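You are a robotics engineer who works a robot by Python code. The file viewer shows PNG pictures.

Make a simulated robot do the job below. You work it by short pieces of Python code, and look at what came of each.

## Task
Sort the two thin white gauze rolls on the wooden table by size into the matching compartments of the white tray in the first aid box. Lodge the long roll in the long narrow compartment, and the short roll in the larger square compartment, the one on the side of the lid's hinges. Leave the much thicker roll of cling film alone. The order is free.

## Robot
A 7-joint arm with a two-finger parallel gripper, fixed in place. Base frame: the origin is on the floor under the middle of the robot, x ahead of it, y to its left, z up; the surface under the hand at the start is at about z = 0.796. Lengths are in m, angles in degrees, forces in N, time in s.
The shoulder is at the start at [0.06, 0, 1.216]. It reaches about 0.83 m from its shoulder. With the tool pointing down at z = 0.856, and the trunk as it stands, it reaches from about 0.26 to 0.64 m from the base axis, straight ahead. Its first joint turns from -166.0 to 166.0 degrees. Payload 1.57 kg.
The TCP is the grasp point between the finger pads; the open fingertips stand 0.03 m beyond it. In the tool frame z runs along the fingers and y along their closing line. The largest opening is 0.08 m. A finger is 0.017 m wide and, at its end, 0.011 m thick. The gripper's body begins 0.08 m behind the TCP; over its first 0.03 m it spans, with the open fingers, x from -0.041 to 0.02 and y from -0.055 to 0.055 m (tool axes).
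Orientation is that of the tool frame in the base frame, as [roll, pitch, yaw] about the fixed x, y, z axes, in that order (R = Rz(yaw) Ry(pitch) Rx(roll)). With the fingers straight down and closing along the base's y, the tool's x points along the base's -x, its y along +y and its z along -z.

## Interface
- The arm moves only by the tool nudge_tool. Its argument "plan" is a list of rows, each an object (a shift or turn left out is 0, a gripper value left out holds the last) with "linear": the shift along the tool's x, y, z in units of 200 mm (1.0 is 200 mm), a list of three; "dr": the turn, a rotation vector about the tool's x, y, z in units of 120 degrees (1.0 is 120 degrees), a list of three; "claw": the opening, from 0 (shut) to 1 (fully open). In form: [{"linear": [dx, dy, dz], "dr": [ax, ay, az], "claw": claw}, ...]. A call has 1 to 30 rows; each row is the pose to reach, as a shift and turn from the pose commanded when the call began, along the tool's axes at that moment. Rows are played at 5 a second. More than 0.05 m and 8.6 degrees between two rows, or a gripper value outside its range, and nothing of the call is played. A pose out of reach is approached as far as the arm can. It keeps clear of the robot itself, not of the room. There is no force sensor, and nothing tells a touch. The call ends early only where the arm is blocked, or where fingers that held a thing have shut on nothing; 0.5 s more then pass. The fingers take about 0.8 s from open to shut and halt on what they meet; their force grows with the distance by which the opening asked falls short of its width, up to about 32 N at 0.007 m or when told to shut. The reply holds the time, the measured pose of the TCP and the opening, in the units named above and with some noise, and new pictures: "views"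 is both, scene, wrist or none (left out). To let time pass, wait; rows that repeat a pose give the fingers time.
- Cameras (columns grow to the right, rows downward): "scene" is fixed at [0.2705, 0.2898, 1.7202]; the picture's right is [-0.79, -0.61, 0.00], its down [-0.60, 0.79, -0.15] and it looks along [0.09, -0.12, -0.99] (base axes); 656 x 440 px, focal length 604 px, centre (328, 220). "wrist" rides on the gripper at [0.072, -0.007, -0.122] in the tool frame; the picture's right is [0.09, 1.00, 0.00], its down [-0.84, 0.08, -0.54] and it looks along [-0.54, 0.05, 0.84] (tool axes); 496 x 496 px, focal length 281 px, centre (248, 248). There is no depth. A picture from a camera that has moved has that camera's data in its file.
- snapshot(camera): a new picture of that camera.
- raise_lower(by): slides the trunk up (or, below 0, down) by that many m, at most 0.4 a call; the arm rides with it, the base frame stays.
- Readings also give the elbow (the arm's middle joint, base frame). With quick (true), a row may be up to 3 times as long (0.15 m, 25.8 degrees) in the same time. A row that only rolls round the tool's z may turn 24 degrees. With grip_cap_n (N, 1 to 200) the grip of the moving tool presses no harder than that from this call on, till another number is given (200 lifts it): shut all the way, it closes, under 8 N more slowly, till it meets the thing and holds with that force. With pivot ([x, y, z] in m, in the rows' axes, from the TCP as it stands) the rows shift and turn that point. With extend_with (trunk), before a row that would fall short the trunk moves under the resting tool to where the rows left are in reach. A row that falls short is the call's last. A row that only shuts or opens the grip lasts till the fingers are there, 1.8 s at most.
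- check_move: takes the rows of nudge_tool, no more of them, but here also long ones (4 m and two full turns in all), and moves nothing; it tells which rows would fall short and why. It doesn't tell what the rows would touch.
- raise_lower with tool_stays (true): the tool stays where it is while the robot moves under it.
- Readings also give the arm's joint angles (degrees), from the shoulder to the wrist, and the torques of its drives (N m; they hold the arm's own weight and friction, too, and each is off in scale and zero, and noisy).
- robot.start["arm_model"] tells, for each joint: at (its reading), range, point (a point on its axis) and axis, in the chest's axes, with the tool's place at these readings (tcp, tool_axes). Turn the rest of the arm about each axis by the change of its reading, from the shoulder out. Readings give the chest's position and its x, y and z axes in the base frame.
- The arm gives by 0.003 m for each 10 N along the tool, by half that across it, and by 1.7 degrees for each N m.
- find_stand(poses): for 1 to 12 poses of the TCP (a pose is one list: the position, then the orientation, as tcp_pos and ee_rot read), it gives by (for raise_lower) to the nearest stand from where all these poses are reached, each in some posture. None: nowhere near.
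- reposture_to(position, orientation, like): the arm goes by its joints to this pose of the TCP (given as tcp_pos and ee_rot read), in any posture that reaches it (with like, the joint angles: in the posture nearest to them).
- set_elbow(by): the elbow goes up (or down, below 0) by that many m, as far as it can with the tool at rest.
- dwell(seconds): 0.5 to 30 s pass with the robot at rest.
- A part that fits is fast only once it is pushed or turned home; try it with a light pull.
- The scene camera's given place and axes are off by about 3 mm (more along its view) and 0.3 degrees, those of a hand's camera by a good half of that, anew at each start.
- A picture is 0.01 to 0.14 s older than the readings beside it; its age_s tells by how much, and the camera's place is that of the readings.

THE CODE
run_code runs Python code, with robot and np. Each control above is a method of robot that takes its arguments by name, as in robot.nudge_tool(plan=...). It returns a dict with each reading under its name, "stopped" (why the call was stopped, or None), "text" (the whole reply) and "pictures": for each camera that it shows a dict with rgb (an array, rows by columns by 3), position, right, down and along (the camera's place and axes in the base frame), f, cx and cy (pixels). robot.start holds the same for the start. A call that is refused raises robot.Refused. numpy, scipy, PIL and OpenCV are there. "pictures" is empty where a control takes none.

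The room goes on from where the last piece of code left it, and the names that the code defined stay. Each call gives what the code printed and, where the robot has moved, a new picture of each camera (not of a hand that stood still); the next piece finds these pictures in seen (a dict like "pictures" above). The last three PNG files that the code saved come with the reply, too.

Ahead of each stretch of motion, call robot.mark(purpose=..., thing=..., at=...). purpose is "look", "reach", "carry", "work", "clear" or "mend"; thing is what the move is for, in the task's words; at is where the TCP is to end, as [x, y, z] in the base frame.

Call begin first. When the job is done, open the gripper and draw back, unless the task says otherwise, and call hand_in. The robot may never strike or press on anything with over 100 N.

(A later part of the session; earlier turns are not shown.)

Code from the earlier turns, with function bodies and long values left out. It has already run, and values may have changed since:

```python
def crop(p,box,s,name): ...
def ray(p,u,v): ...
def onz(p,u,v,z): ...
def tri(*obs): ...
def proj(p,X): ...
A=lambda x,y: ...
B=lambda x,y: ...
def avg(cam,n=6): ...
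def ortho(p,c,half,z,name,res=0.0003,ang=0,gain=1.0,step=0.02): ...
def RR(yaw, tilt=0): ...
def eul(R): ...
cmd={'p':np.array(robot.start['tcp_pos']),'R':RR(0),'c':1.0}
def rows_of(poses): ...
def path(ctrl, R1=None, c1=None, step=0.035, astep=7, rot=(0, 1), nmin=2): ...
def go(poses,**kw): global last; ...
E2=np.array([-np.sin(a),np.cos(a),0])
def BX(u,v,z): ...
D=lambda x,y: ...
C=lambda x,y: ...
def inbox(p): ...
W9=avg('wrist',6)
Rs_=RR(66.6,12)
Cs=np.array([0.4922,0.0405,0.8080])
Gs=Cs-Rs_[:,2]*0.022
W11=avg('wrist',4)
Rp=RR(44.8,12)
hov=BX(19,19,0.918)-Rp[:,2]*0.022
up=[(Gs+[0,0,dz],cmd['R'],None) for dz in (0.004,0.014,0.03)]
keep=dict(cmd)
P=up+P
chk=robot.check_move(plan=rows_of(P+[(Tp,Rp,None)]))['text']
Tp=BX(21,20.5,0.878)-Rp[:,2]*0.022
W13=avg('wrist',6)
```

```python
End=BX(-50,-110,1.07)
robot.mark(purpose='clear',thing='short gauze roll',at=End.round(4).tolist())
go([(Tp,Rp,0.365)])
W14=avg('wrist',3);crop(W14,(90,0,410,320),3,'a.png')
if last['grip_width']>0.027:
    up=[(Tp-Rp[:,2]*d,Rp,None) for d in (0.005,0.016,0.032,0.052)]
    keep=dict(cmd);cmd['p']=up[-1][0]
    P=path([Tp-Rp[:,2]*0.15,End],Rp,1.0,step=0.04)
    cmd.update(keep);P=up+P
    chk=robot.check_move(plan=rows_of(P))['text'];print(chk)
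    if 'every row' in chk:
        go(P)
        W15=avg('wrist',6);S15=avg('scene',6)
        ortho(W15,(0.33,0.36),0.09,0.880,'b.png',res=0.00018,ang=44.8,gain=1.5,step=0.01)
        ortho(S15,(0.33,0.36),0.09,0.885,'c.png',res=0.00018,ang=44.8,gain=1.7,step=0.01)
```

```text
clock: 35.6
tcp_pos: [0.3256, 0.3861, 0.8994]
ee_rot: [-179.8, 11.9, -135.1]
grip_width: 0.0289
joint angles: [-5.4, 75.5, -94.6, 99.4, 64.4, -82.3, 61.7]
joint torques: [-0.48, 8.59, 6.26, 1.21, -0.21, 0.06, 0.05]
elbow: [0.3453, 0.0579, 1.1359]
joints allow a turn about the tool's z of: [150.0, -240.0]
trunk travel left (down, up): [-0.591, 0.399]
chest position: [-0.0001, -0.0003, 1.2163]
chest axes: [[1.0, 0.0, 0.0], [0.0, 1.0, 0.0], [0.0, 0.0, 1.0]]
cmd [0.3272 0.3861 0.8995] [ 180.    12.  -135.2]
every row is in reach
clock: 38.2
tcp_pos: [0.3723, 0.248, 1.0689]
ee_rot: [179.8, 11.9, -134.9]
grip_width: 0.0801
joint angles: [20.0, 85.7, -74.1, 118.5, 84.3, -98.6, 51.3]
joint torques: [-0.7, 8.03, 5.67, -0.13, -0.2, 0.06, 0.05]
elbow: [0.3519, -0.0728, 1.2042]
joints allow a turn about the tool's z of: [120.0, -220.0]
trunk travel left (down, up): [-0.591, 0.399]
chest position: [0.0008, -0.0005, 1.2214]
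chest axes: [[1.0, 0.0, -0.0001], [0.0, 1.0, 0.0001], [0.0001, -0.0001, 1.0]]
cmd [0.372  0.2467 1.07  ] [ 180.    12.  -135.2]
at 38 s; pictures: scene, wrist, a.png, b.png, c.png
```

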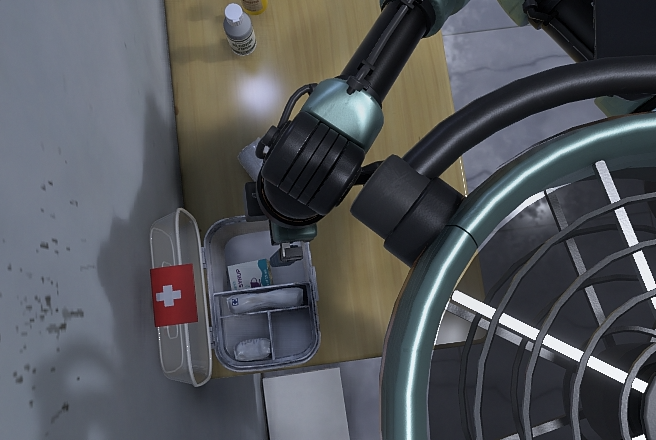

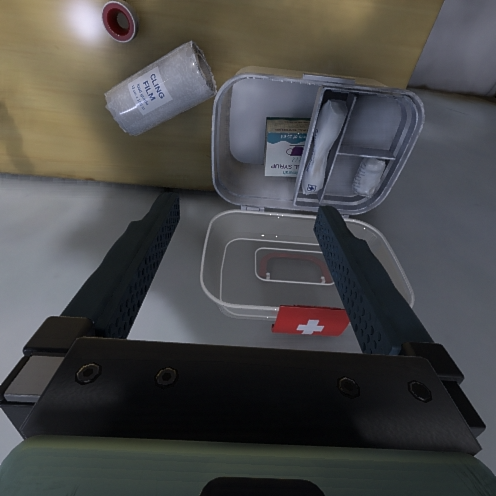

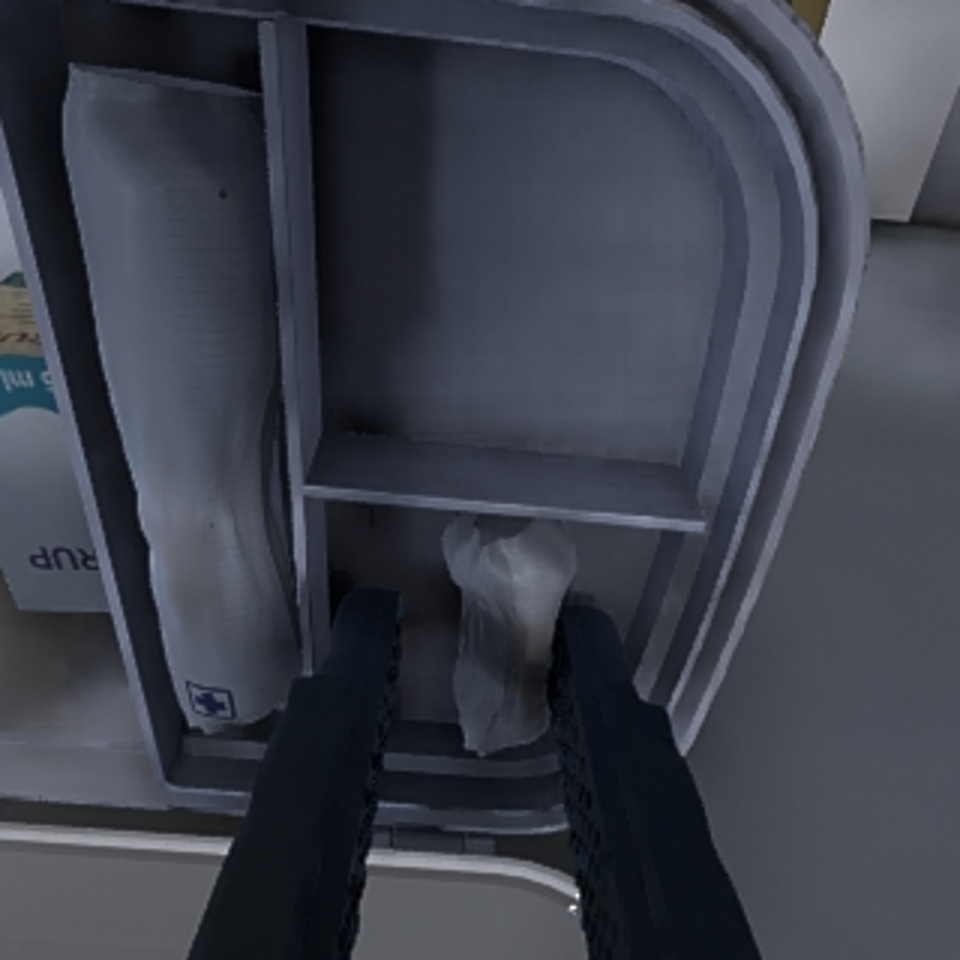

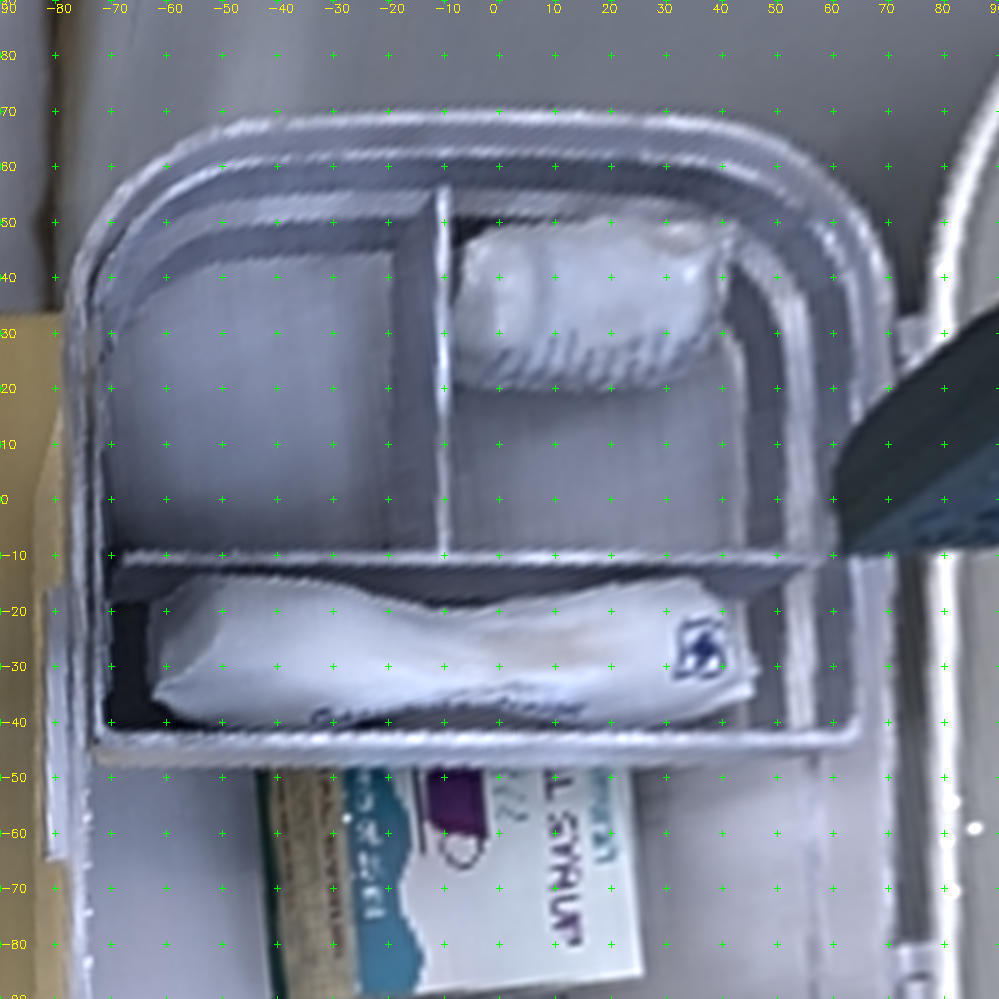

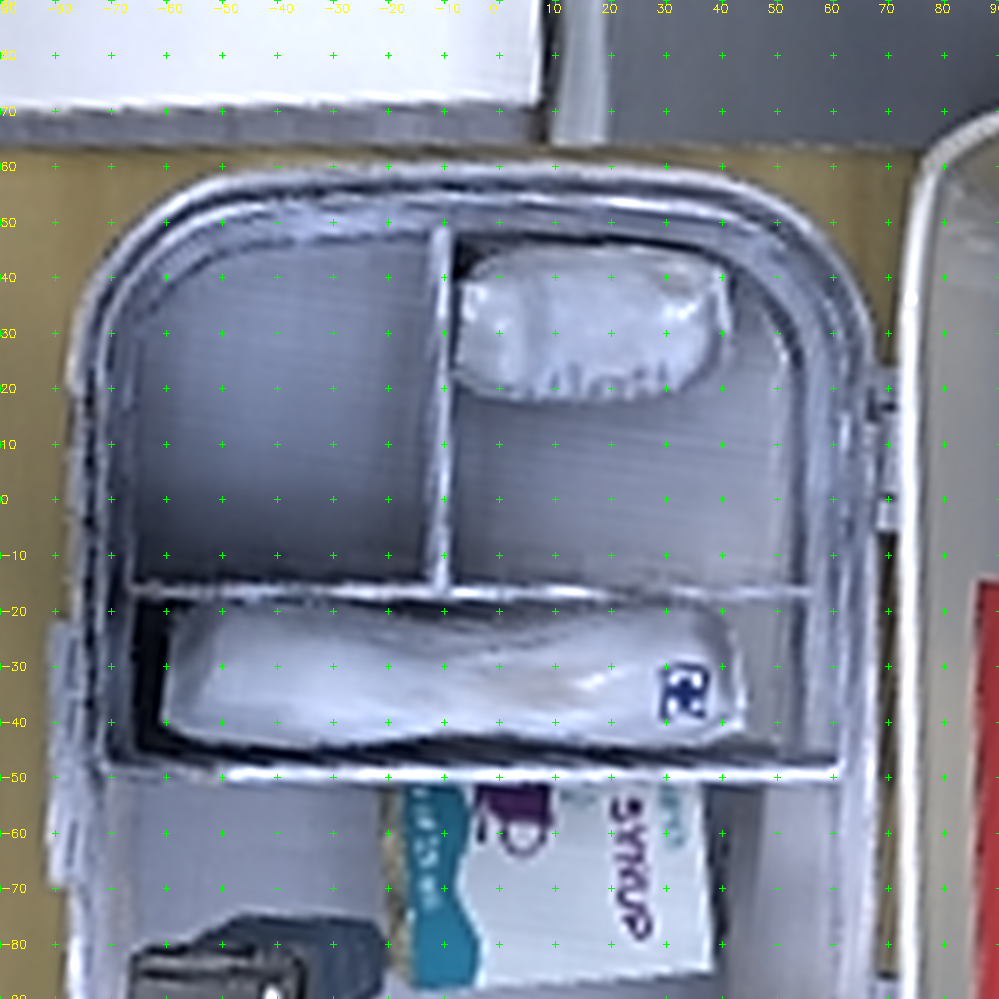

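```python
print('long cross',tri((W9,60+539/3,20+722/3),(W13,90+210/3,702/3),(W15,312.5,188)))
print('long near corner',tri((W9,60+541/3,20+247/3),(W13,90+70/3,65/3)))
print('short centre',tri((W15,*proj(W15,BX(16,35.5,0.88))),(dict(S15,position=S15['position']+E2*0.005),*proj(S15,BX(16.5,32,0.885)))))
S16=avg('scene',6)
print(np.abs(S16['rgb']-S15['rgb'])[285:365,215:315].mean(),np.abs(S16['rgb']-S15['rgb'])[285:365,215:315].max())
crop(S16,(140,190,340,400),4,'a.png')
```

```text
long cross (array([0.3719, 0.3619, 0.8878]), [0.0002, 0.0001, 0.0002])
long near corner (array([0.311 , 0.2922, 0.8798]), [0.0, 0.0])
short centre (array([0.3162, 0.3989, 0.8767]), [0.0002, 0.0002])
0.3465416666666667 1.8333333333333286
at 38 s; pictures: a.png
```

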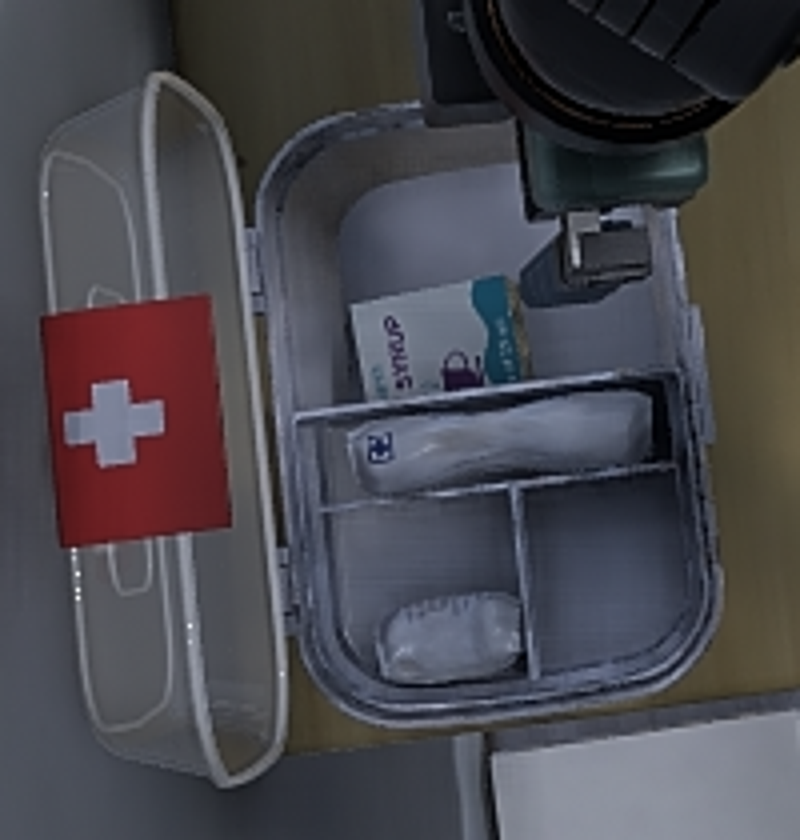

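Request:
hand_in()

```text
Handed in.
```

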